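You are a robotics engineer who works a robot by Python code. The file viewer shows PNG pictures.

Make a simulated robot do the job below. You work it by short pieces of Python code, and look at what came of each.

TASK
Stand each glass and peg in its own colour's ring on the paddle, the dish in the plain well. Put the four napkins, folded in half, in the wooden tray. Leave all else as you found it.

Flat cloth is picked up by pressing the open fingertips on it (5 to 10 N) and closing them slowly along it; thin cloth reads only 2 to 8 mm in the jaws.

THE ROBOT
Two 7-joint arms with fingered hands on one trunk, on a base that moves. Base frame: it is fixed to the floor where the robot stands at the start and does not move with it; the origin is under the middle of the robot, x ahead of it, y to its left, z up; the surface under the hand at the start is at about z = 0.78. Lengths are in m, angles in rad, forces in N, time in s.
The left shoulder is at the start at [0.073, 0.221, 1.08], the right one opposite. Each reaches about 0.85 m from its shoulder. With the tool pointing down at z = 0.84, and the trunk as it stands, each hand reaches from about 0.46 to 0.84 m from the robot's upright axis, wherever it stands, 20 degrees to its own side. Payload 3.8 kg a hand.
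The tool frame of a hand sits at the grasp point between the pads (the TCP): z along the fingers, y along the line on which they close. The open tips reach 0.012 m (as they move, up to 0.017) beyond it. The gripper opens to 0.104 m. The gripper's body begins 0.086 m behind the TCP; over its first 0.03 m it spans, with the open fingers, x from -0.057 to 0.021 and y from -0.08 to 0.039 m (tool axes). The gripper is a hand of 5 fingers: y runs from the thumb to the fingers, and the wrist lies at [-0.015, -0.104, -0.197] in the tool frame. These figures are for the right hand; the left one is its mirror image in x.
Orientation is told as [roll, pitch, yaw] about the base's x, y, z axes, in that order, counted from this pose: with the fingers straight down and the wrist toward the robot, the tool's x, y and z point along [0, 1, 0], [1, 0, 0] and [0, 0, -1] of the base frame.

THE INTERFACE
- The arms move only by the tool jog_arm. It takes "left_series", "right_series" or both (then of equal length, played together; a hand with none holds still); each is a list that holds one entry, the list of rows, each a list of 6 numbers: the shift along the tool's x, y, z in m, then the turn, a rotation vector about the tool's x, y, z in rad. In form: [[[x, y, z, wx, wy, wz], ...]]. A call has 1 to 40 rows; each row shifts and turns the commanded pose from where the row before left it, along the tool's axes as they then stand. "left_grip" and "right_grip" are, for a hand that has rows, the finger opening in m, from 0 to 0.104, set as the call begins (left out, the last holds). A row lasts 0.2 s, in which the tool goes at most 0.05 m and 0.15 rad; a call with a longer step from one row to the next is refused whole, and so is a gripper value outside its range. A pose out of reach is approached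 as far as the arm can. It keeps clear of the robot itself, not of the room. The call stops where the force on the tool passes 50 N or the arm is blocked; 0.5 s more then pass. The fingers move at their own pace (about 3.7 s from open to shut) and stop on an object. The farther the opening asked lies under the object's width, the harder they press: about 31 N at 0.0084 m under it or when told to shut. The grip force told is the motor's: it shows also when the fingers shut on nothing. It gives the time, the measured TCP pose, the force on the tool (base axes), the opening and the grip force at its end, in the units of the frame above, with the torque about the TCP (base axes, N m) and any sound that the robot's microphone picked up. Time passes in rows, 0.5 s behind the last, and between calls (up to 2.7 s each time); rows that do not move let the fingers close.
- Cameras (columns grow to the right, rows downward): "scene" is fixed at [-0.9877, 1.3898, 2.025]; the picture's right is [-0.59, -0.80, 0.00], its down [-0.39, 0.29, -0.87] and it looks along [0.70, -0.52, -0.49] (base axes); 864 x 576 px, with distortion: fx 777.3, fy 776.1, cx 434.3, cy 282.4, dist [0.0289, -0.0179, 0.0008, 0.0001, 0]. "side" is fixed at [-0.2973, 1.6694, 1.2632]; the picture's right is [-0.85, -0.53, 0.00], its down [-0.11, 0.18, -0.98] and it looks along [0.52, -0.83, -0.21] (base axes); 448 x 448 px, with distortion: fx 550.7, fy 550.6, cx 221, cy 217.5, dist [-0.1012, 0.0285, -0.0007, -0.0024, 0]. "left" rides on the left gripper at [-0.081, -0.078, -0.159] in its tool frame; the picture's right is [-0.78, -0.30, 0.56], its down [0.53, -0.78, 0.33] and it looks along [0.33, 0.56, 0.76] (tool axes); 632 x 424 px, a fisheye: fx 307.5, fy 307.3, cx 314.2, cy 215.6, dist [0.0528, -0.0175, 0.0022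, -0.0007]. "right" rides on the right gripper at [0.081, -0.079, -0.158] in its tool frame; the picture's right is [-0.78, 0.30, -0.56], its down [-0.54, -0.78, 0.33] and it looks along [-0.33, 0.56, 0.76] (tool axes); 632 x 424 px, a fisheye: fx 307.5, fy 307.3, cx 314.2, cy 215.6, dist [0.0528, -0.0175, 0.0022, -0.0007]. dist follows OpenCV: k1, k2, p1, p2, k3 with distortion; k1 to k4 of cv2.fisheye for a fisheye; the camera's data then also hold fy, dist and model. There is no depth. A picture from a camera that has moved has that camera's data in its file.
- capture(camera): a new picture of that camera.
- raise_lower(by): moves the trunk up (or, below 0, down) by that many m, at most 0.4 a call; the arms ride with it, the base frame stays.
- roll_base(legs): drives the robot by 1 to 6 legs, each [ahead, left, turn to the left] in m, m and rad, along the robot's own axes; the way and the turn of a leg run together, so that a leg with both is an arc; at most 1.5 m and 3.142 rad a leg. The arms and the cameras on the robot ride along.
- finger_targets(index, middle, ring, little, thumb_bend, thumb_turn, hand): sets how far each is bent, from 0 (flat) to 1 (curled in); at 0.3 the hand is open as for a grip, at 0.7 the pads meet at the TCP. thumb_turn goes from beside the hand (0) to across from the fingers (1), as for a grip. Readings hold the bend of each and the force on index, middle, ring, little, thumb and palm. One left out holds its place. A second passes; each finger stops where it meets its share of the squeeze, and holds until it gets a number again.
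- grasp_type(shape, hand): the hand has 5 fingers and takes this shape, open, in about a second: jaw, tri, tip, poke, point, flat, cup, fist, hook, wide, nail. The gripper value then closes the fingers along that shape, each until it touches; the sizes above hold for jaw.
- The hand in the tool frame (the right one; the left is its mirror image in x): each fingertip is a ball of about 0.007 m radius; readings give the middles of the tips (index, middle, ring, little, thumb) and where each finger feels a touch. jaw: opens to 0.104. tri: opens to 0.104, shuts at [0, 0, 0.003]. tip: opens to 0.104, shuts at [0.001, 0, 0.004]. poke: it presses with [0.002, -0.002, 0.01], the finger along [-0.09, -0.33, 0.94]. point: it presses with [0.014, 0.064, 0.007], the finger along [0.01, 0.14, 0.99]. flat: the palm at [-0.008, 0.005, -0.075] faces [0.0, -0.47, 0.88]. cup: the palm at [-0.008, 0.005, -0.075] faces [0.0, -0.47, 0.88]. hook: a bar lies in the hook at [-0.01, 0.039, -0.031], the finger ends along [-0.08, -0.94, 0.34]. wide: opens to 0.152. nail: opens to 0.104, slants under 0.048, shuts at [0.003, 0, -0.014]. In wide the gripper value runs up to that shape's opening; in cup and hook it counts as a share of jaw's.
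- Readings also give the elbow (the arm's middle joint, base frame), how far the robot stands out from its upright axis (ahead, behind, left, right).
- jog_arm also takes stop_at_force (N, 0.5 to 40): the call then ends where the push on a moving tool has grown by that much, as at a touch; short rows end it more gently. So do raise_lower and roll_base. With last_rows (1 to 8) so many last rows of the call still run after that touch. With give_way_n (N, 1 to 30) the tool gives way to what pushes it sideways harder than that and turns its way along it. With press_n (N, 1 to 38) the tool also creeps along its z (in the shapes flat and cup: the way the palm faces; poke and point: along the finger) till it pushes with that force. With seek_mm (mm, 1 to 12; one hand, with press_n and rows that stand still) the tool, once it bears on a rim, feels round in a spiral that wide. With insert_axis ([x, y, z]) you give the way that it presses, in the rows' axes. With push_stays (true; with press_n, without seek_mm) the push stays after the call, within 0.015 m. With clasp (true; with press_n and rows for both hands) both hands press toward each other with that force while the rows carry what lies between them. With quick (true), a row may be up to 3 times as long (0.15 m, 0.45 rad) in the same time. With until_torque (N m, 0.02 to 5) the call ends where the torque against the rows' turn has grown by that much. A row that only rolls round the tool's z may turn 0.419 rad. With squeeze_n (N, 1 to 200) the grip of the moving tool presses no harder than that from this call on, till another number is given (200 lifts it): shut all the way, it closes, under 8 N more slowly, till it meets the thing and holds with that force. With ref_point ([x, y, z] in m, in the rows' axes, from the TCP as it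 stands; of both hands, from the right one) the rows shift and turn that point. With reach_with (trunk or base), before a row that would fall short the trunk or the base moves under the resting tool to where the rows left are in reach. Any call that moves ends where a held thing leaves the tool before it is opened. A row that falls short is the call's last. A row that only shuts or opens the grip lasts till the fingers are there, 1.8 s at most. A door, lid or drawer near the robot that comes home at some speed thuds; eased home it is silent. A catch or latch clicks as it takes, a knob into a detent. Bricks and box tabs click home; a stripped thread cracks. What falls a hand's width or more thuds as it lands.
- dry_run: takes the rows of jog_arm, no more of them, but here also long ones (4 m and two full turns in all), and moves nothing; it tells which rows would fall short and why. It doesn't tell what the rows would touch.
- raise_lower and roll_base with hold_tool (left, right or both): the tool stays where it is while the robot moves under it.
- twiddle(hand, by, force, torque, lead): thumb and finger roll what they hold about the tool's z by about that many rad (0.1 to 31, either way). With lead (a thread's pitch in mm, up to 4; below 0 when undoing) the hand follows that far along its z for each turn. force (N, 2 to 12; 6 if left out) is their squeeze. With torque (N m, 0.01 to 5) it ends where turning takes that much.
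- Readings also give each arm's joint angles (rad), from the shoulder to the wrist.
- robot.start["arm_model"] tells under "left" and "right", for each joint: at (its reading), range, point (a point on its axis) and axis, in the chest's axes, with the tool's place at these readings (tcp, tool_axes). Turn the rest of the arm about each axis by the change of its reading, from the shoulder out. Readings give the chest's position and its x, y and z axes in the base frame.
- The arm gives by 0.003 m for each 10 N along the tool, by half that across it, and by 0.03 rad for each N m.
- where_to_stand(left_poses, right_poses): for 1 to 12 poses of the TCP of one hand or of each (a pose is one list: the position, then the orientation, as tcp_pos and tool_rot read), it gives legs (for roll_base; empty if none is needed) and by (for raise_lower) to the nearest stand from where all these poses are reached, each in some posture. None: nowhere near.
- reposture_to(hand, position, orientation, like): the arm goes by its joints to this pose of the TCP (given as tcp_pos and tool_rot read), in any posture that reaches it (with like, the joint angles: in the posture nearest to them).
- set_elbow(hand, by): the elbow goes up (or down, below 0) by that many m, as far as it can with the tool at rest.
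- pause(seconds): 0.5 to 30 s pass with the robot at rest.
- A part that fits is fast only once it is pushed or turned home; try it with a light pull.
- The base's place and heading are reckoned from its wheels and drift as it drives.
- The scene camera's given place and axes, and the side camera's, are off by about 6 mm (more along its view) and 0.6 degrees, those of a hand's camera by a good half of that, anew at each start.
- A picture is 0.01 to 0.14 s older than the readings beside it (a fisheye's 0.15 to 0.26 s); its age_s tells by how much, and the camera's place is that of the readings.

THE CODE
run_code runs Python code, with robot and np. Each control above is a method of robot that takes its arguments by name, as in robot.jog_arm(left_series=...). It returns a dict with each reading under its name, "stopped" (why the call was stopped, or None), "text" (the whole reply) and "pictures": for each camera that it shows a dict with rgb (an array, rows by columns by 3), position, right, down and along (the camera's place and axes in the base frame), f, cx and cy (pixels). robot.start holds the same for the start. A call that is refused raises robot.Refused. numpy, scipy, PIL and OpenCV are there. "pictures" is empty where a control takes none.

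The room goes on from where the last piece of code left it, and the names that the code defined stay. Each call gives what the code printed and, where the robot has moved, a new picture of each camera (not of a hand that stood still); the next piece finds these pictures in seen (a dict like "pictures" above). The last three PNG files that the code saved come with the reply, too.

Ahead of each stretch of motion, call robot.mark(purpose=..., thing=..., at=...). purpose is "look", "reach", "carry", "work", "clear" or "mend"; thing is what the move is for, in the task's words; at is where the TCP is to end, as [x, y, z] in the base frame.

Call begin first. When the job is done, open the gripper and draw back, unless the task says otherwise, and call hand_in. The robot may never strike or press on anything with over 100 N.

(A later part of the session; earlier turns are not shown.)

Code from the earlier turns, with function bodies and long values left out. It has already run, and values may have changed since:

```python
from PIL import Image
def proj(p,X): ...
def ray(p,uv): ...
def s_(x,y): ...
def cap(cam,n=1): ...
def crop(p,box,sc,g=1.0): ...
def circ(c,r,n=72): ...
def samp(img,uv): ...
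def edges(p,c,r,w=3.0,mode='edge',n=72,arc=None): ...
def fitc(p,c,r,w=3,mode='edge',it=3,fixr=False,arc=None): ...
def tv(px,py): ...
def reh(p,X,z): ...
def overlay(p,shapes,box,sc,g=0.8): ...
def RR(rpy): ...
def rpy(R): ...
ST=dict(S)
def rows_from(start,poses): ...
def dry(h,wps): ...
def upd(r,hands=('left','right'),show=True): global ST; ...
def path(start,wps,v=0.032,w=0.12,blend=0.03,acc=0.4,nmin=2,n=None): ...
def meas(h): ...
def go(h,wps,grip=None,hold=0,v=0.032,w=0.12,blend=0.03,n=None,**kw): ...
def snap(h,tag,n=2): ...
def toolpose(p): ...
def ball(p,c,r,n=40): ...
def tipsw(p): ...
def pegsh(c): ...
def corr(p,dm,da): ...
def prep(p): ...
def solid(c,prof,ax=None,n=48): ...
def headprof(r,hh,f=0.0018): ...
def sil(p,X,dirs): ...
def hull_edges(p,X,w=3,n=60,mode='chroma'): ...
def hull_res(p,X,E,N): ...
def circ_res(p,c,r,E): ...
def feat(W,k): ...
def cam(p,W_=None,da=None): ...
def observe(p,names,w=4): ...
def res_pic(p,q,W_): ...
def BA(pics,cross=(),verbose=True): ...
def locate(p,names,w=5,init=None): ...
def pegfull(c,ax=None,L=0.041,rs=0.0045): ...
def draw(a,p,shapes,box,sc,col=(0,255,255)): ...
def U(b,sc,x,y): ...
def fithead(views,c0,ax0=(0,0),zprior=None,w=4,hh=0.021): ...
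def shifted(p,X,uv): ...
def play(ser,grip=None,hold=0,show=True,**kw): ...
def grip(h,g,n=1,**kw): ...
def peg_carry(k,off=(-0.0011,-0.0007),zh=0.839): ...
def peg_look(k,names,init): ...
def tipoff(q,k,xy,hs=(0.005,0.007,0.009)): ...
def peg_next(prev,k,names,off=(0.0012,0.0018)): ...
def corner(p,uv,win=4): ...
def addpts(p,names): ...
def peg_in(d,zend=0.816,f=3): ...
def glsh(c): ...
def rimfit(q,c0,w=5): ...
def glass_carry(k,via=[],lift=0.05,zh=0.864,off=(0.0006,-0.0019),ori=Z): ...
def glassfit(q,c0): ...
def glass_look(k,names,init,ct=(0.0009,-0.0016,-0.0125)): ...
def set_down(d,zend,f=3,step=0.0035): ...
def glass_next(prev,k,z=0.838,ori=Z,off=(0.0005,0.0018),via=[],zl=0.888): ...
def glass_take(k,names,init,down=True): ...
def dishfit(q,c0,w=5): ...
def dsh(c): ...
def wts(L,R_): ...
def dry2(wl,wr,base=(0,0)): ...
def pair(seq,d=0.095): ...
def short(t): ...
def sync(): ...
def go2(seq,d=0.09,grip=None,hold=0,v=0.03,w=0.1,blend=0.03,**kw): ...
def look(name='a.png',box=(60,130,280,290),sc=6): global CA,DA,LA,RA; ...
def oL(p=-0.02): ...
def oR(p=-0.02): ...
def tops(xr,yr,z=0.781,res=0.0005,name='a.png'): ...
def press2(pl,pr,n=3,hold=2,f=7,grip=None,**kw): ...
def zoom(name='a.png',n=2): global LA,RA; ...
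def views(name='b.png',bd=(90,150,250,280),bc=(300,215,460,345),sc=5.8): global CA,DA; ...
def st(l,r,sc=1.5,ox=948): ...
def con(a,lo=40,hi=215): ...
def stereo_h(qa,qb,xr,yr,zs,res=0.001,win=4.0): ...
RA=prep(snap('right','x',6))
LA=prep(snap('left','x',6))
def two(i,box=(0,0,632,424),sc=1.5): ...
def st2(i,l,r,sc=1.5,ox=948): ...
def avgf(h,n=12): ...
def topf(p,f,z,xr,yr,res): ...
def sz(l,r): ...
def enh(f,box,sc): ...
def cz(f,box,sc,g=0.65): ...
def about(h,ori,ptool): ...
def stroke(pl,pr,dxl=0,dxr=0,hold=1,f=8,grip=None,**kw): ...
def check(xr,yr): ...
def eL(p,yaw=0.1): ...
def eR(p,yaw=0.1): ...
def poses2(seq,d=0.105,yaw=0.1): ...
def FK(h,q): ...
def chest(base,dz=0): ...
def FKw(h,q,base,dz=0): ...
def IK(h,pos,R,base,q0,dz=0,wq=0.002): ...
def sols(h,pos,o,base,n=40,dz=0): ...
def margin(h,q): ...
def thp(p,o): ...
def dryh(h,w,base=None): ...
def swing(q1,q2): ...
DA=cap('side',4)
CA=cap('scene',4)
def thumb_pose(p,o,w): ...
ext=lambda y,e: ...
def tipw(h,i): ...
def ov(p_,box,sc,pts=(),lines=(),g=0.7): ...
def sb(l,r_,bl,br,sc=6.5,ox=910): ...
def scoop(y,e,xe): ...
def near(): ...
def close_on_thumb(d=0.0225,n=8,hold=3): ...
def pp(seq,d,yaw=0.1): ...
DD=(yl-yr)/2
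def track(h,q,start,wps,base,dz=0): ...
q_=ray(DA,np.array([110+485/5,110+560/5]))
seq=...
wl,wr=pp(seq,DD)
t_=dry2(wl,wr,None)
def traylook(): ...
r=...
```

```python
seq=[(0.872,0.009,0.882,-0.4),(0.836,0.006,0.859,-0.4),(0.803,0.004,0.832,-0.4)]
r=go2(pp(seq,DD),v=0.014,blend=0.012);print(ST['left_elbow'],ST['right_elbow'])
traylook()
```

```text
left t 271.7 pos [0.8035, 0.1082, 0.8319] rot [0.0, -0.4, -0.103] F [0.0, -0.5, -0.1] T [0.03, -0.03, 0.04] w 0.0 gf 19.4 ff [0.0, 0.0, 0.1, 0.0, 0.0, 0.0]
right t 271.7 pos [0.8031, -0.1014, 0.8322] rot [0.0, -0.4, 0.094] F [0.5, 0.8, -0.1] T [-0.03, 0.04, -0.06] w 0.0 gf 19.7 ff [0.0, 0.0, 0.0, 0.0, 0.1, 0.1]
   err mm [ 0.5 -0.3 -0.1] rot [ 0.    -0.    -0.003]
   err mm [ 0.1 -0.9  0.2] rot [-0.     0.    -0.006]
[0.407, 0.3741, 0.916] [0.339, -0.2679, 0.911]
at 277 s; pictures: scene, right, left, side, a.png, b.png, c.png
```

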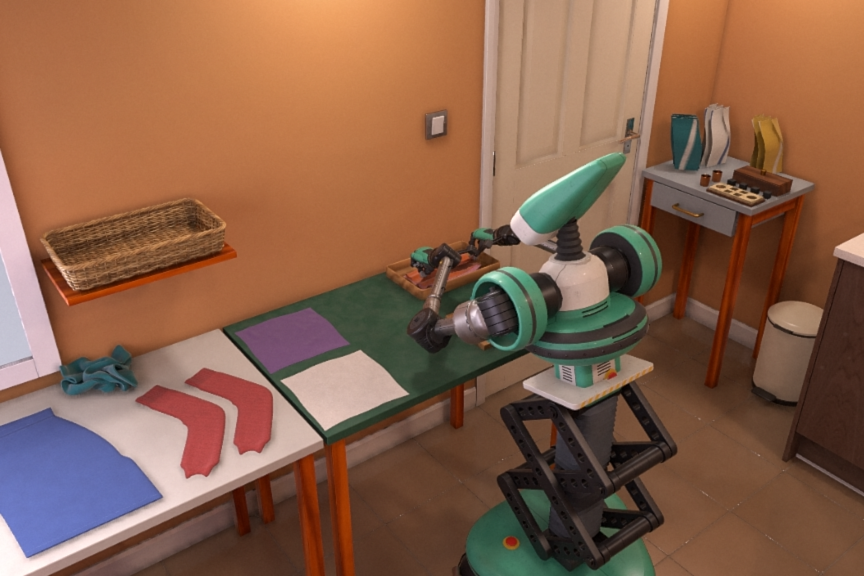

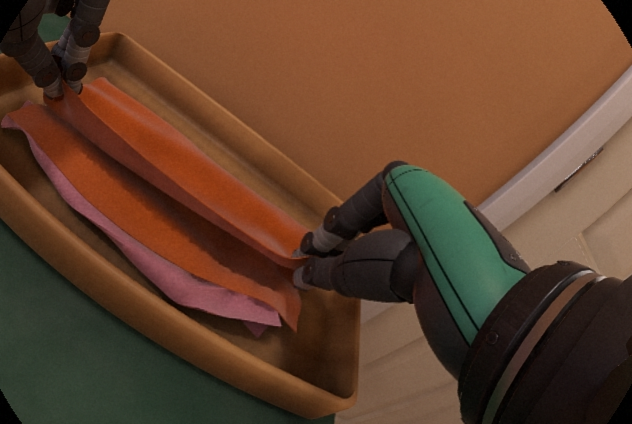

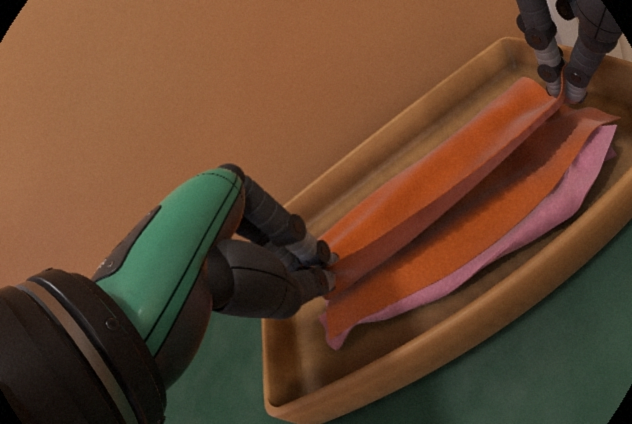

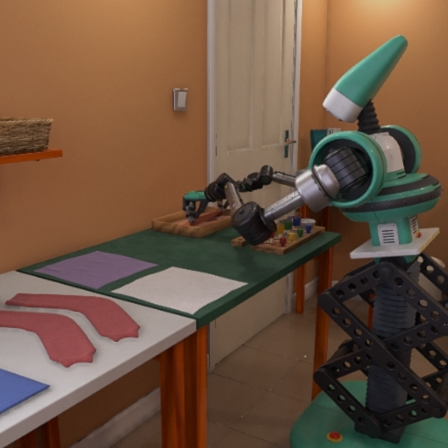

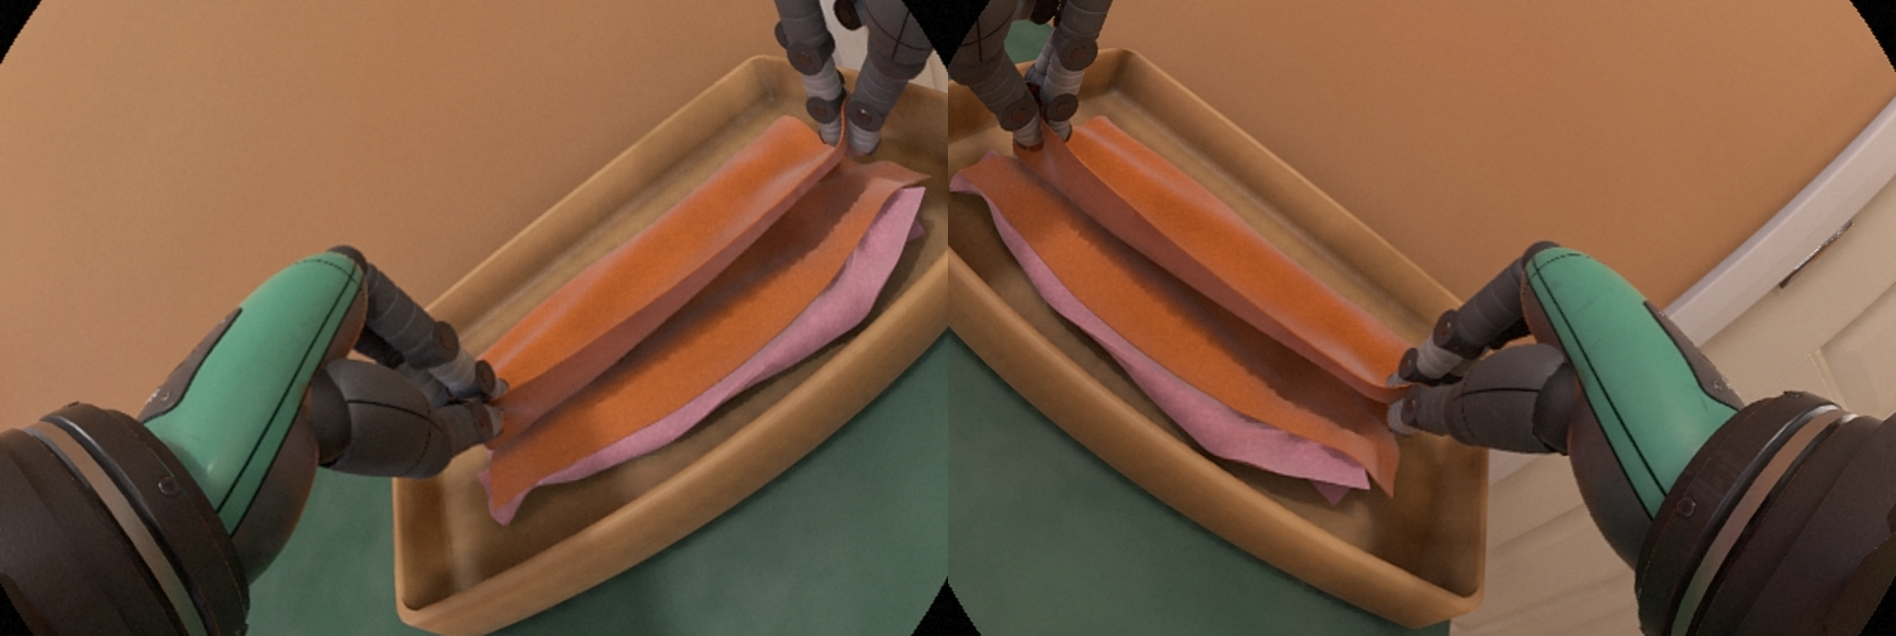

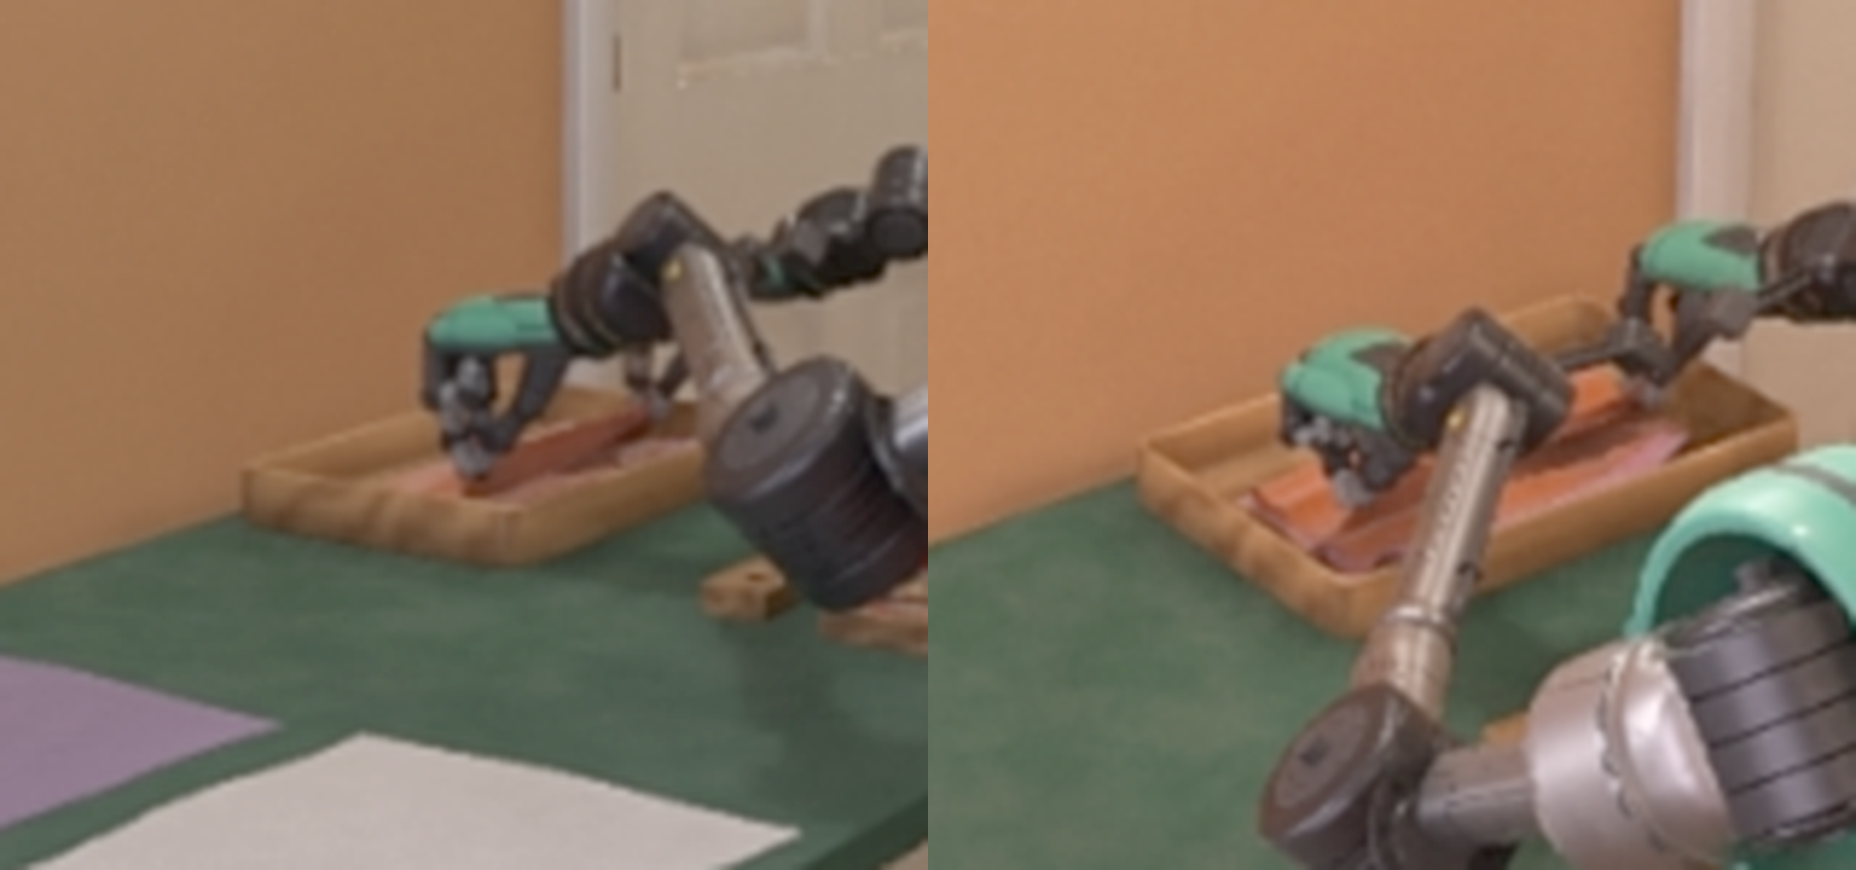

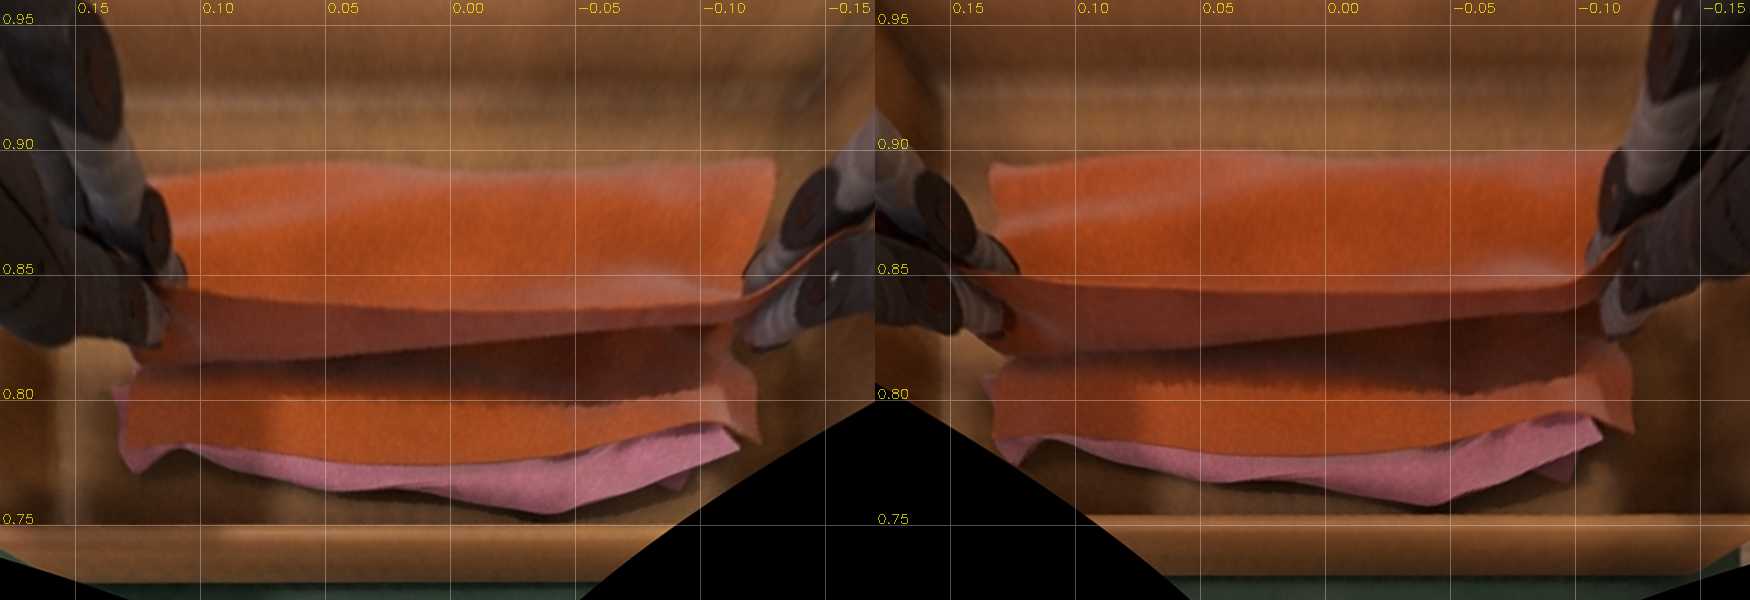

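```python
r=go2(pp([(0.805,0.003,0.819,-0.5)],DD),v=0.008,w=0.05)
robot.mark(purpose='clear',thing='orange napkin',at=[0.76,0.003,0.90])
r=play({'left':[],'right':[]},0.022,4)
traylook()
```

```text
left t 281.2 pos [0.8051, 0.1075, 0.8184] rot [-0.001, -0.499, -0.103] F [-0.4, -0.8, 0.7] T [0.06, 0.01, 0.09] w 0.0 gf 20.0 ff [0.0, 0.0, 0.1, 0.0, 0.1, 0.0]
right t 281.2 pos [0.8056, -0.1025, 0.8187] rot [-0.002, -0.501, 0.101] F [0.0, 1.0, 0.3] T [-0.03, 0.05, -0.09] w 0.0 gf 20.1 ff [0.0, 0.0, 0.0, 0.0, 0.0, 0.0]
   err mm [ 0.1  0.  -0.6] rot [-0.001  0.001 -0.003]
   err mm [ 0.6 -1.  -0.3] rot [-0.002 -0.001  0.   ]
left t 282.9 pos [0.8054, 0.1076, 0.8187] rot [-0.003, -0.499, -0.103] F [-0.1, -0.4, 0.2] T [0.03, 0.0, 0.06] w 0.0232 gf 0.0 ff [0.0, 0.0, 0.0, 0.0, 0.0, 0.0]
right t 282.9 pos [0.8056, -0.1024, 0.8187] rot [-0.002, -0.501, 0.101] F [0.0, 0.8, 0.4] T [-0.05, 0.06, -0.1] w 0.0232 gf 0.2 ff [0.0, 0.0, 0.1, 0.1, 0.0, 0.0]
   err mm [ 0.4  0.1 -0.3] rot [-0.003  0.001 -0.004]
   err mm [ 0.6 -0.9 -0.3] rot [-0.002 -0.001  0.   ]
at 283 s; pictures: scene, right, left, side, a.png, b.png, c.png
```

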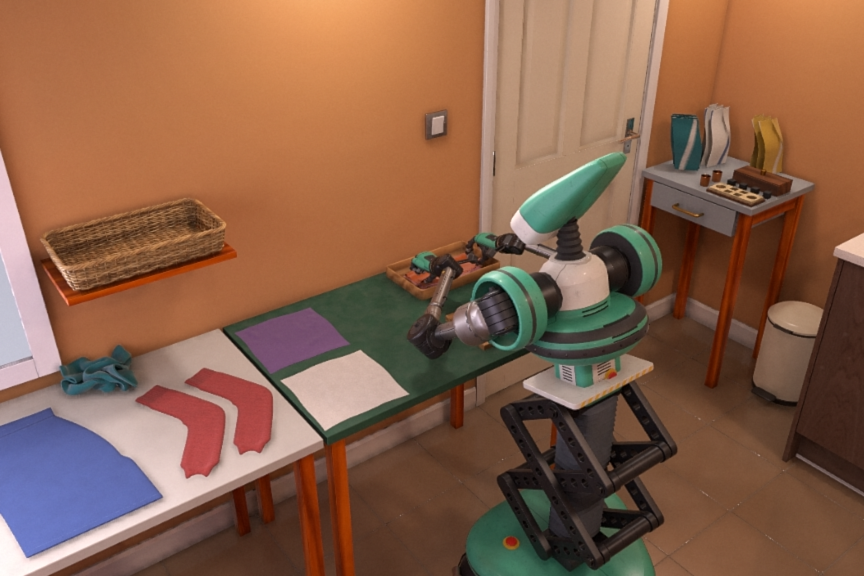

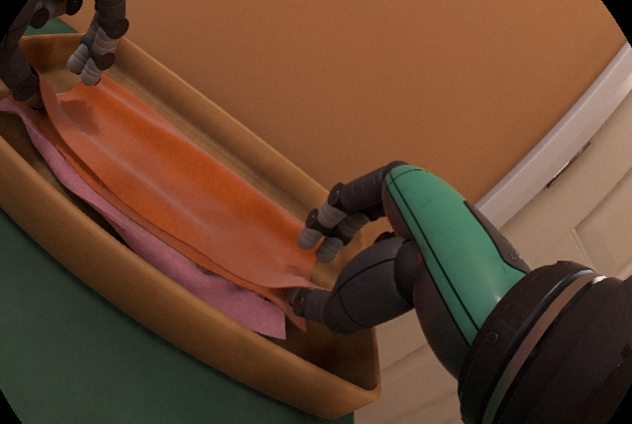

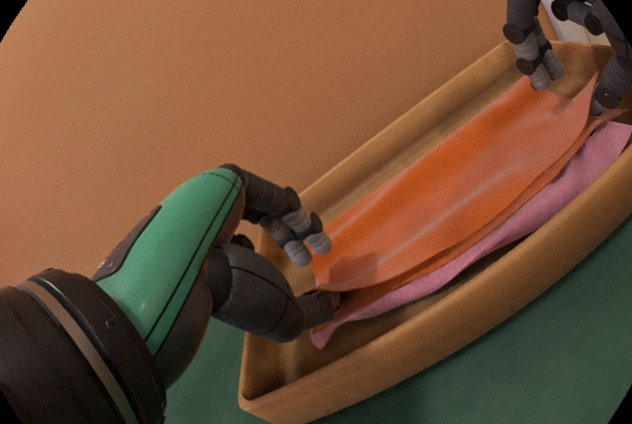

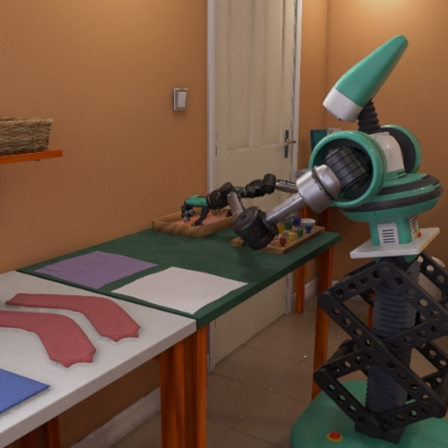

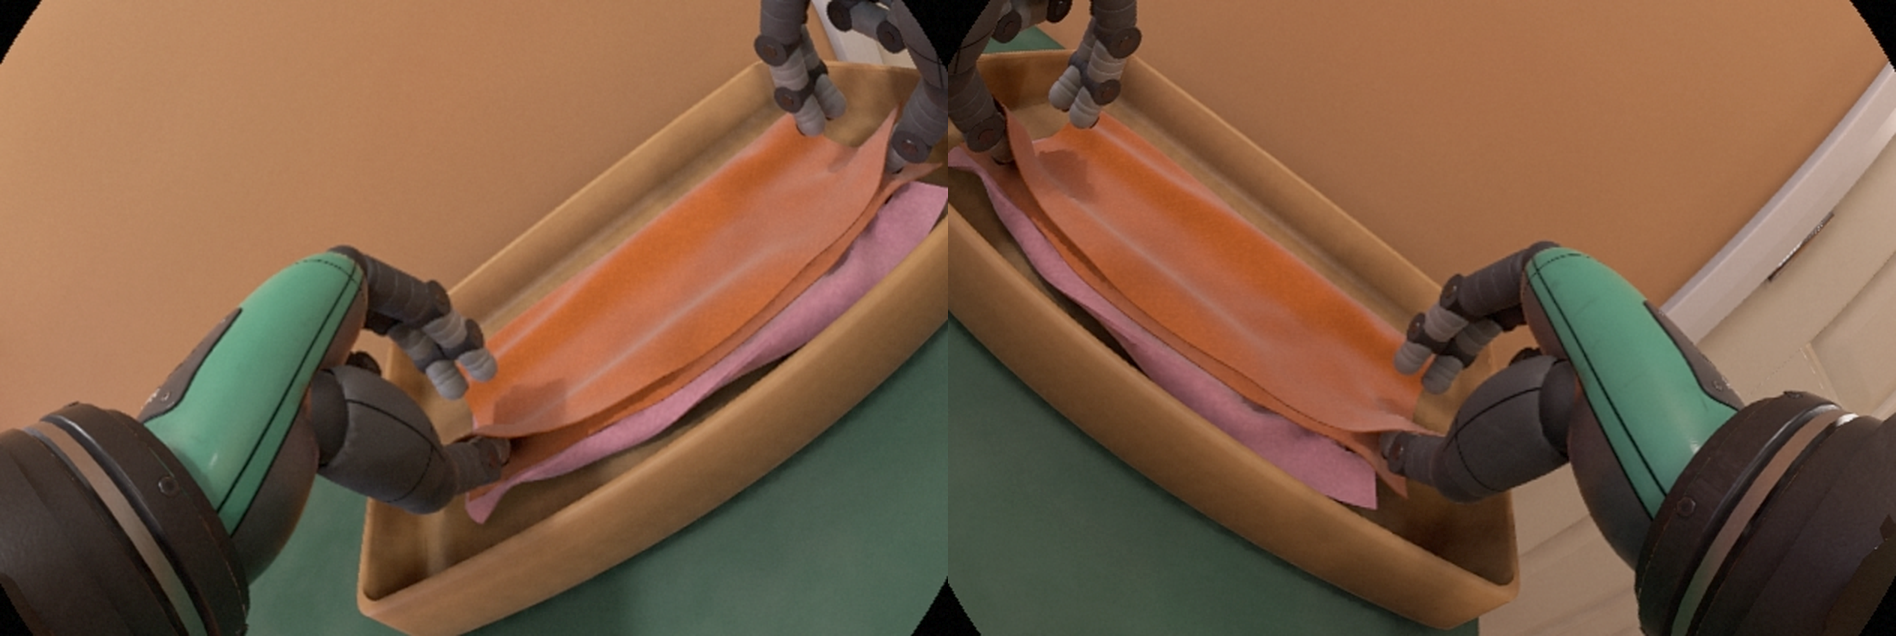

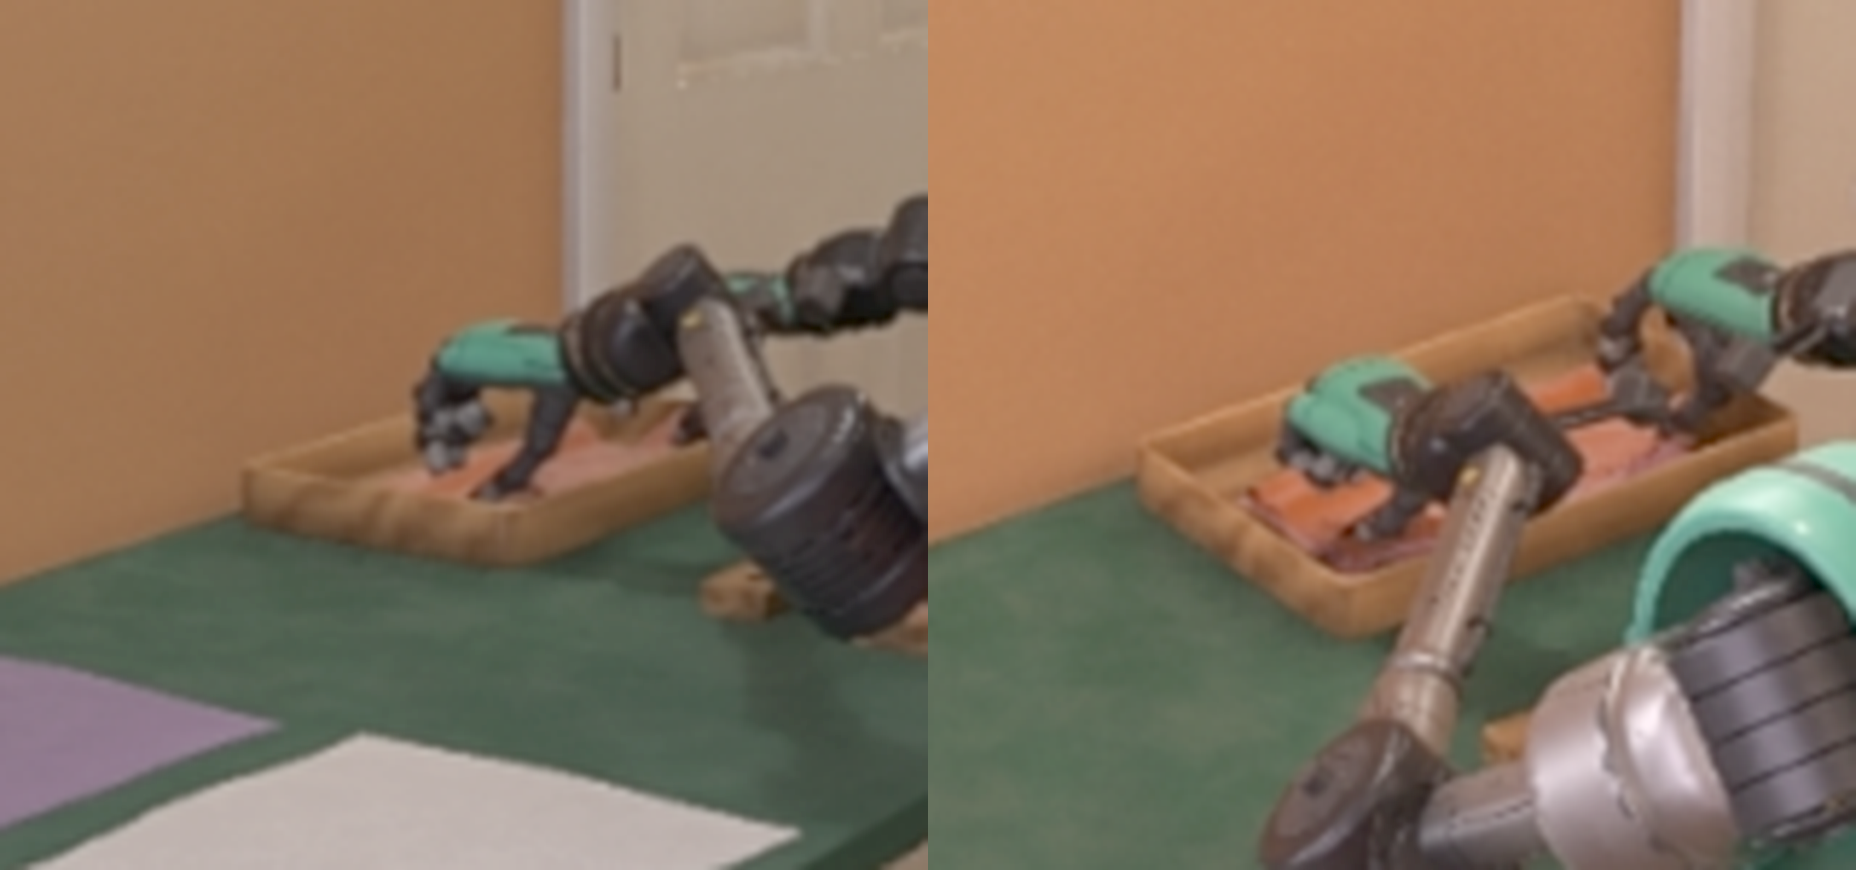

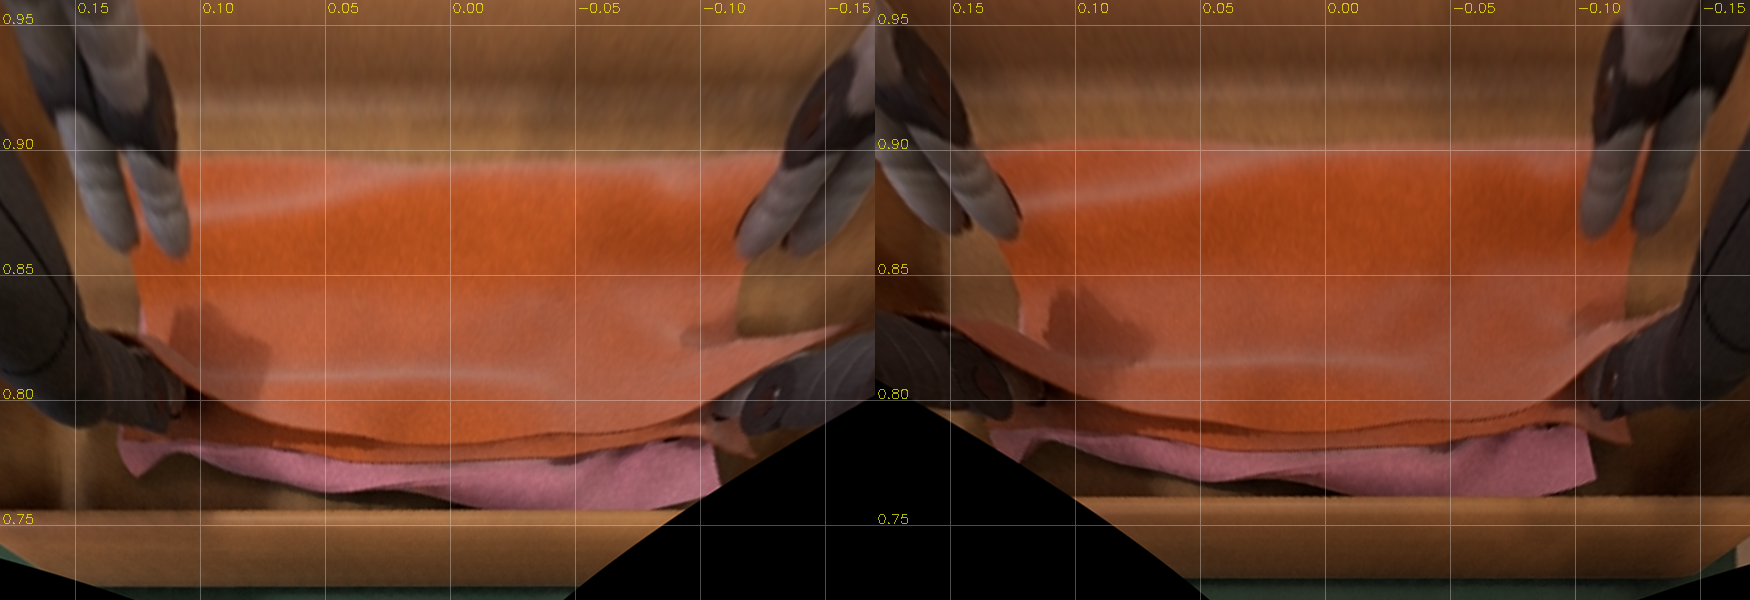

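```python
traylook()
for h in ('left','right'):
    print(h,ST[h+'_fingertips'],[np.round(tipw(h,i),4) for i in range(5)])
```

```text
left [[-0.0089, 0.0177, 0.004], [0.009, 0.0178, 0.0042], [0.0249, -0.0071, -0.0547], [0.0358, -0.0076, -0.0614], [0.0001, -0.0195, 0.0026]] [array([0.8218, 0.0969, 0.8237]), array([0.8239, 0.1147, 0.8235]), array([0.7758, 0.1359, 0.8633]), array([0.7733, 0.1471, 0.8689]), array([0.7896, 0.1093, 0.8071])]
right [[0.0087, 0.0177, 0.0041], [-0.009, 0.0184, 0.0045], [-0.0245, -0.0063, -0.0557], [-0.0351, -0.0077, -0.0624], [-0.0001, -0.0188, 0.0031]] [array([ 0.8221, -0.092 ,  0.8236]), array([ 0.8247, -0.1095,  0.8236]), array([ 0.7759, -0.1299,  0.8646]), array([ 0.7726, -0.1409,  0.8698]), array([ 0.7907, -0.104 ,  0.807 ])]
at 283 s; pictures: a.png, b.png, c.png
```

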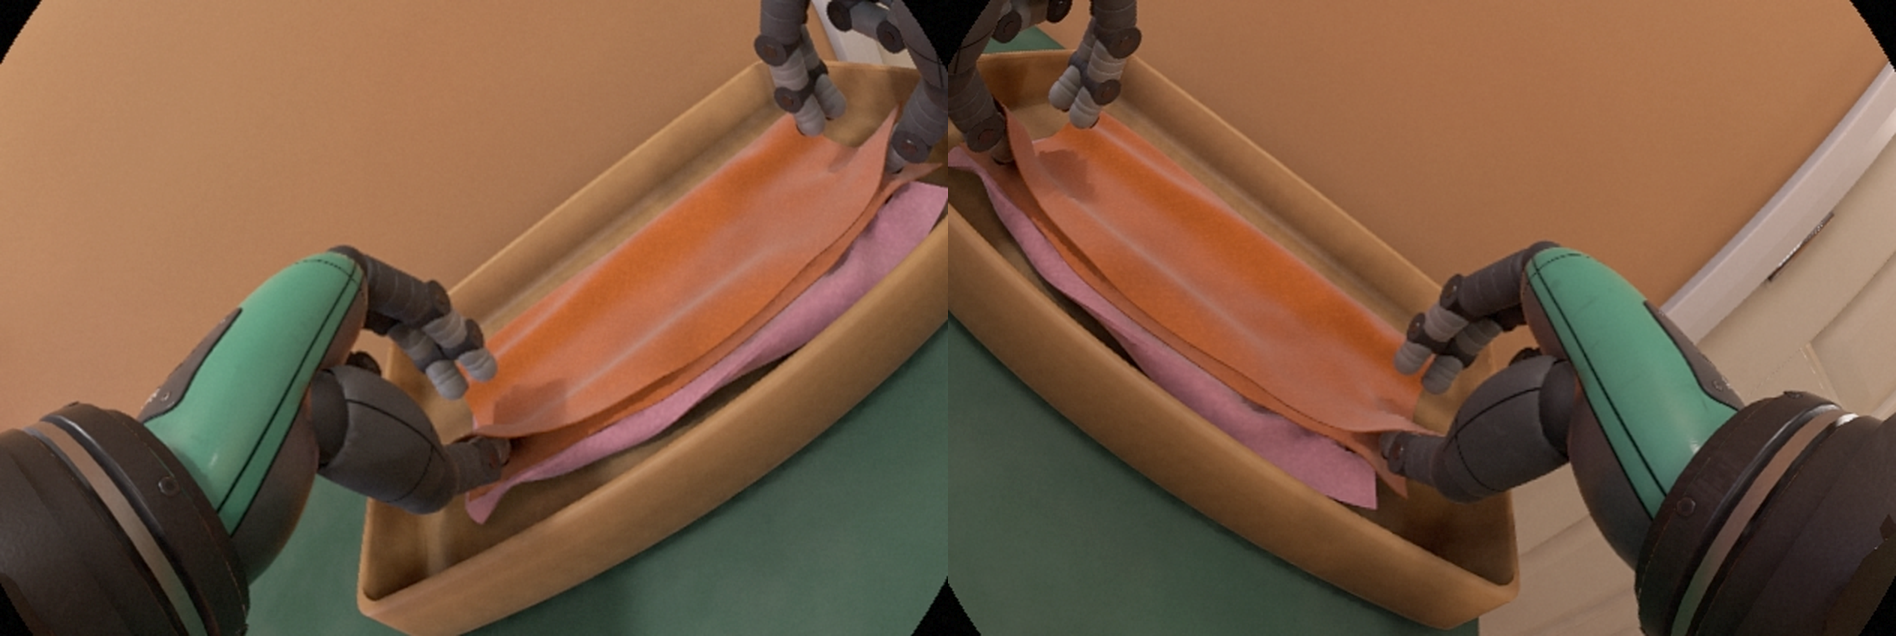

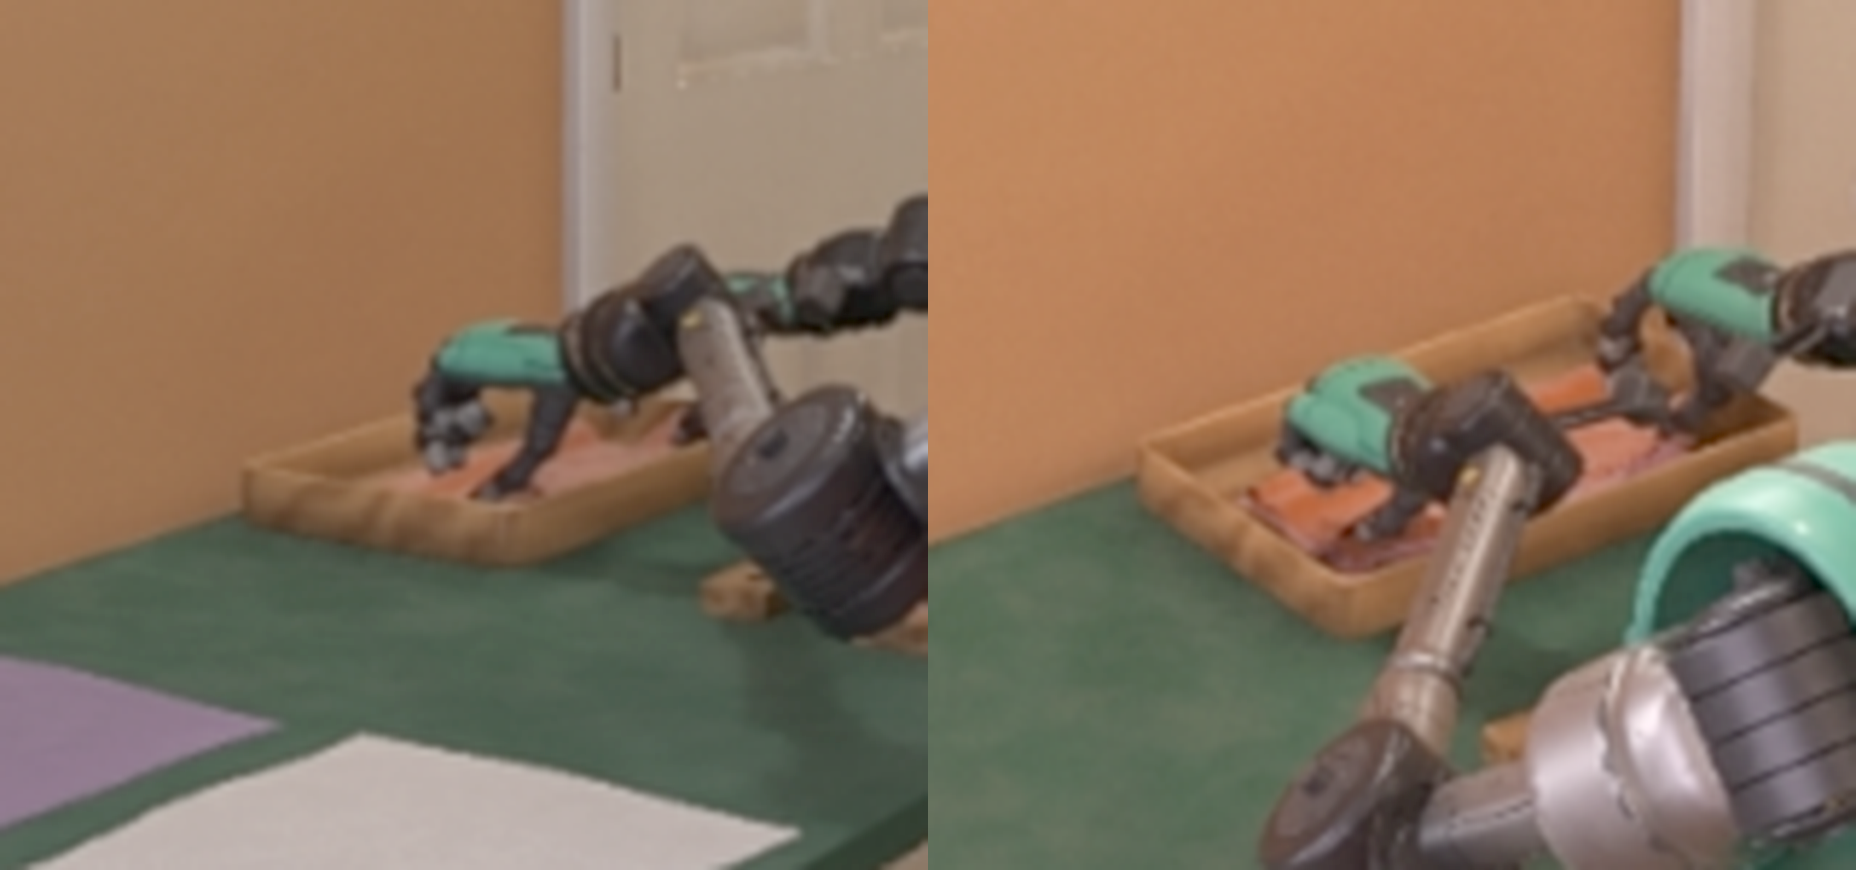

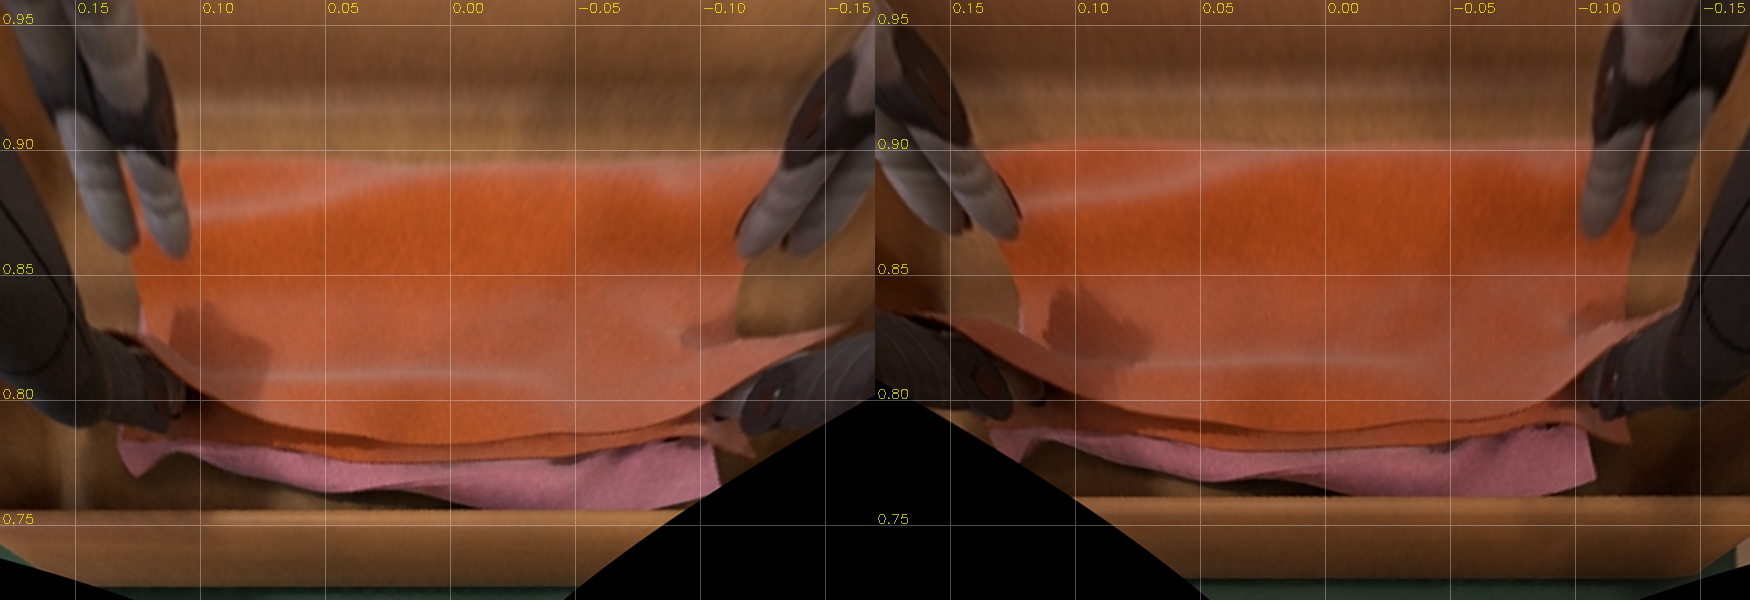

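```python
robot.mark(purpose='clear',thing='orange napkin',at=[0.75,0.1075,0.90])
r=go2(pp([(0.782,0.003,0.824,-0.5),(0.765,0.003,0.845,-0.5),(0.755,0.003,0.90,-0.45)],DD),v=0.012,blend=0.01)
traylook()
```

```text
left t 285.6 pos [0.7559, 0.1072, 0.8998] rot [0.0, -0.45, -0.101] F [0.1, -0.2, 0.1] T [0.03, 0.02, 0.02] w 0.0232 gf 0.2 ff [0.0, 0.0, 0.0, 0.0, 0.0, 0.1]
right t 285.6 pos [0.7552, -0.1018, 0.8996] rot [-0.005, -0.45, 0.101] F [0.3, 1.0, 0.1] T [-0.08, 0.05, -0.11] w 0.0232 gf 0.1 ff [0.1, 0.0, 0.0, 0.0, 0.1, 0.0]
   err mm [ 0.9 -0.3 -0.2] rot [ 0.    -0.    -0.001]
   err mm [ 0.2 -0.3 -0.4] rot [-0.004 -0.    -0.001]
at 286 s; pictures: scene, right, left, side, a.png, b.png, c.png
```

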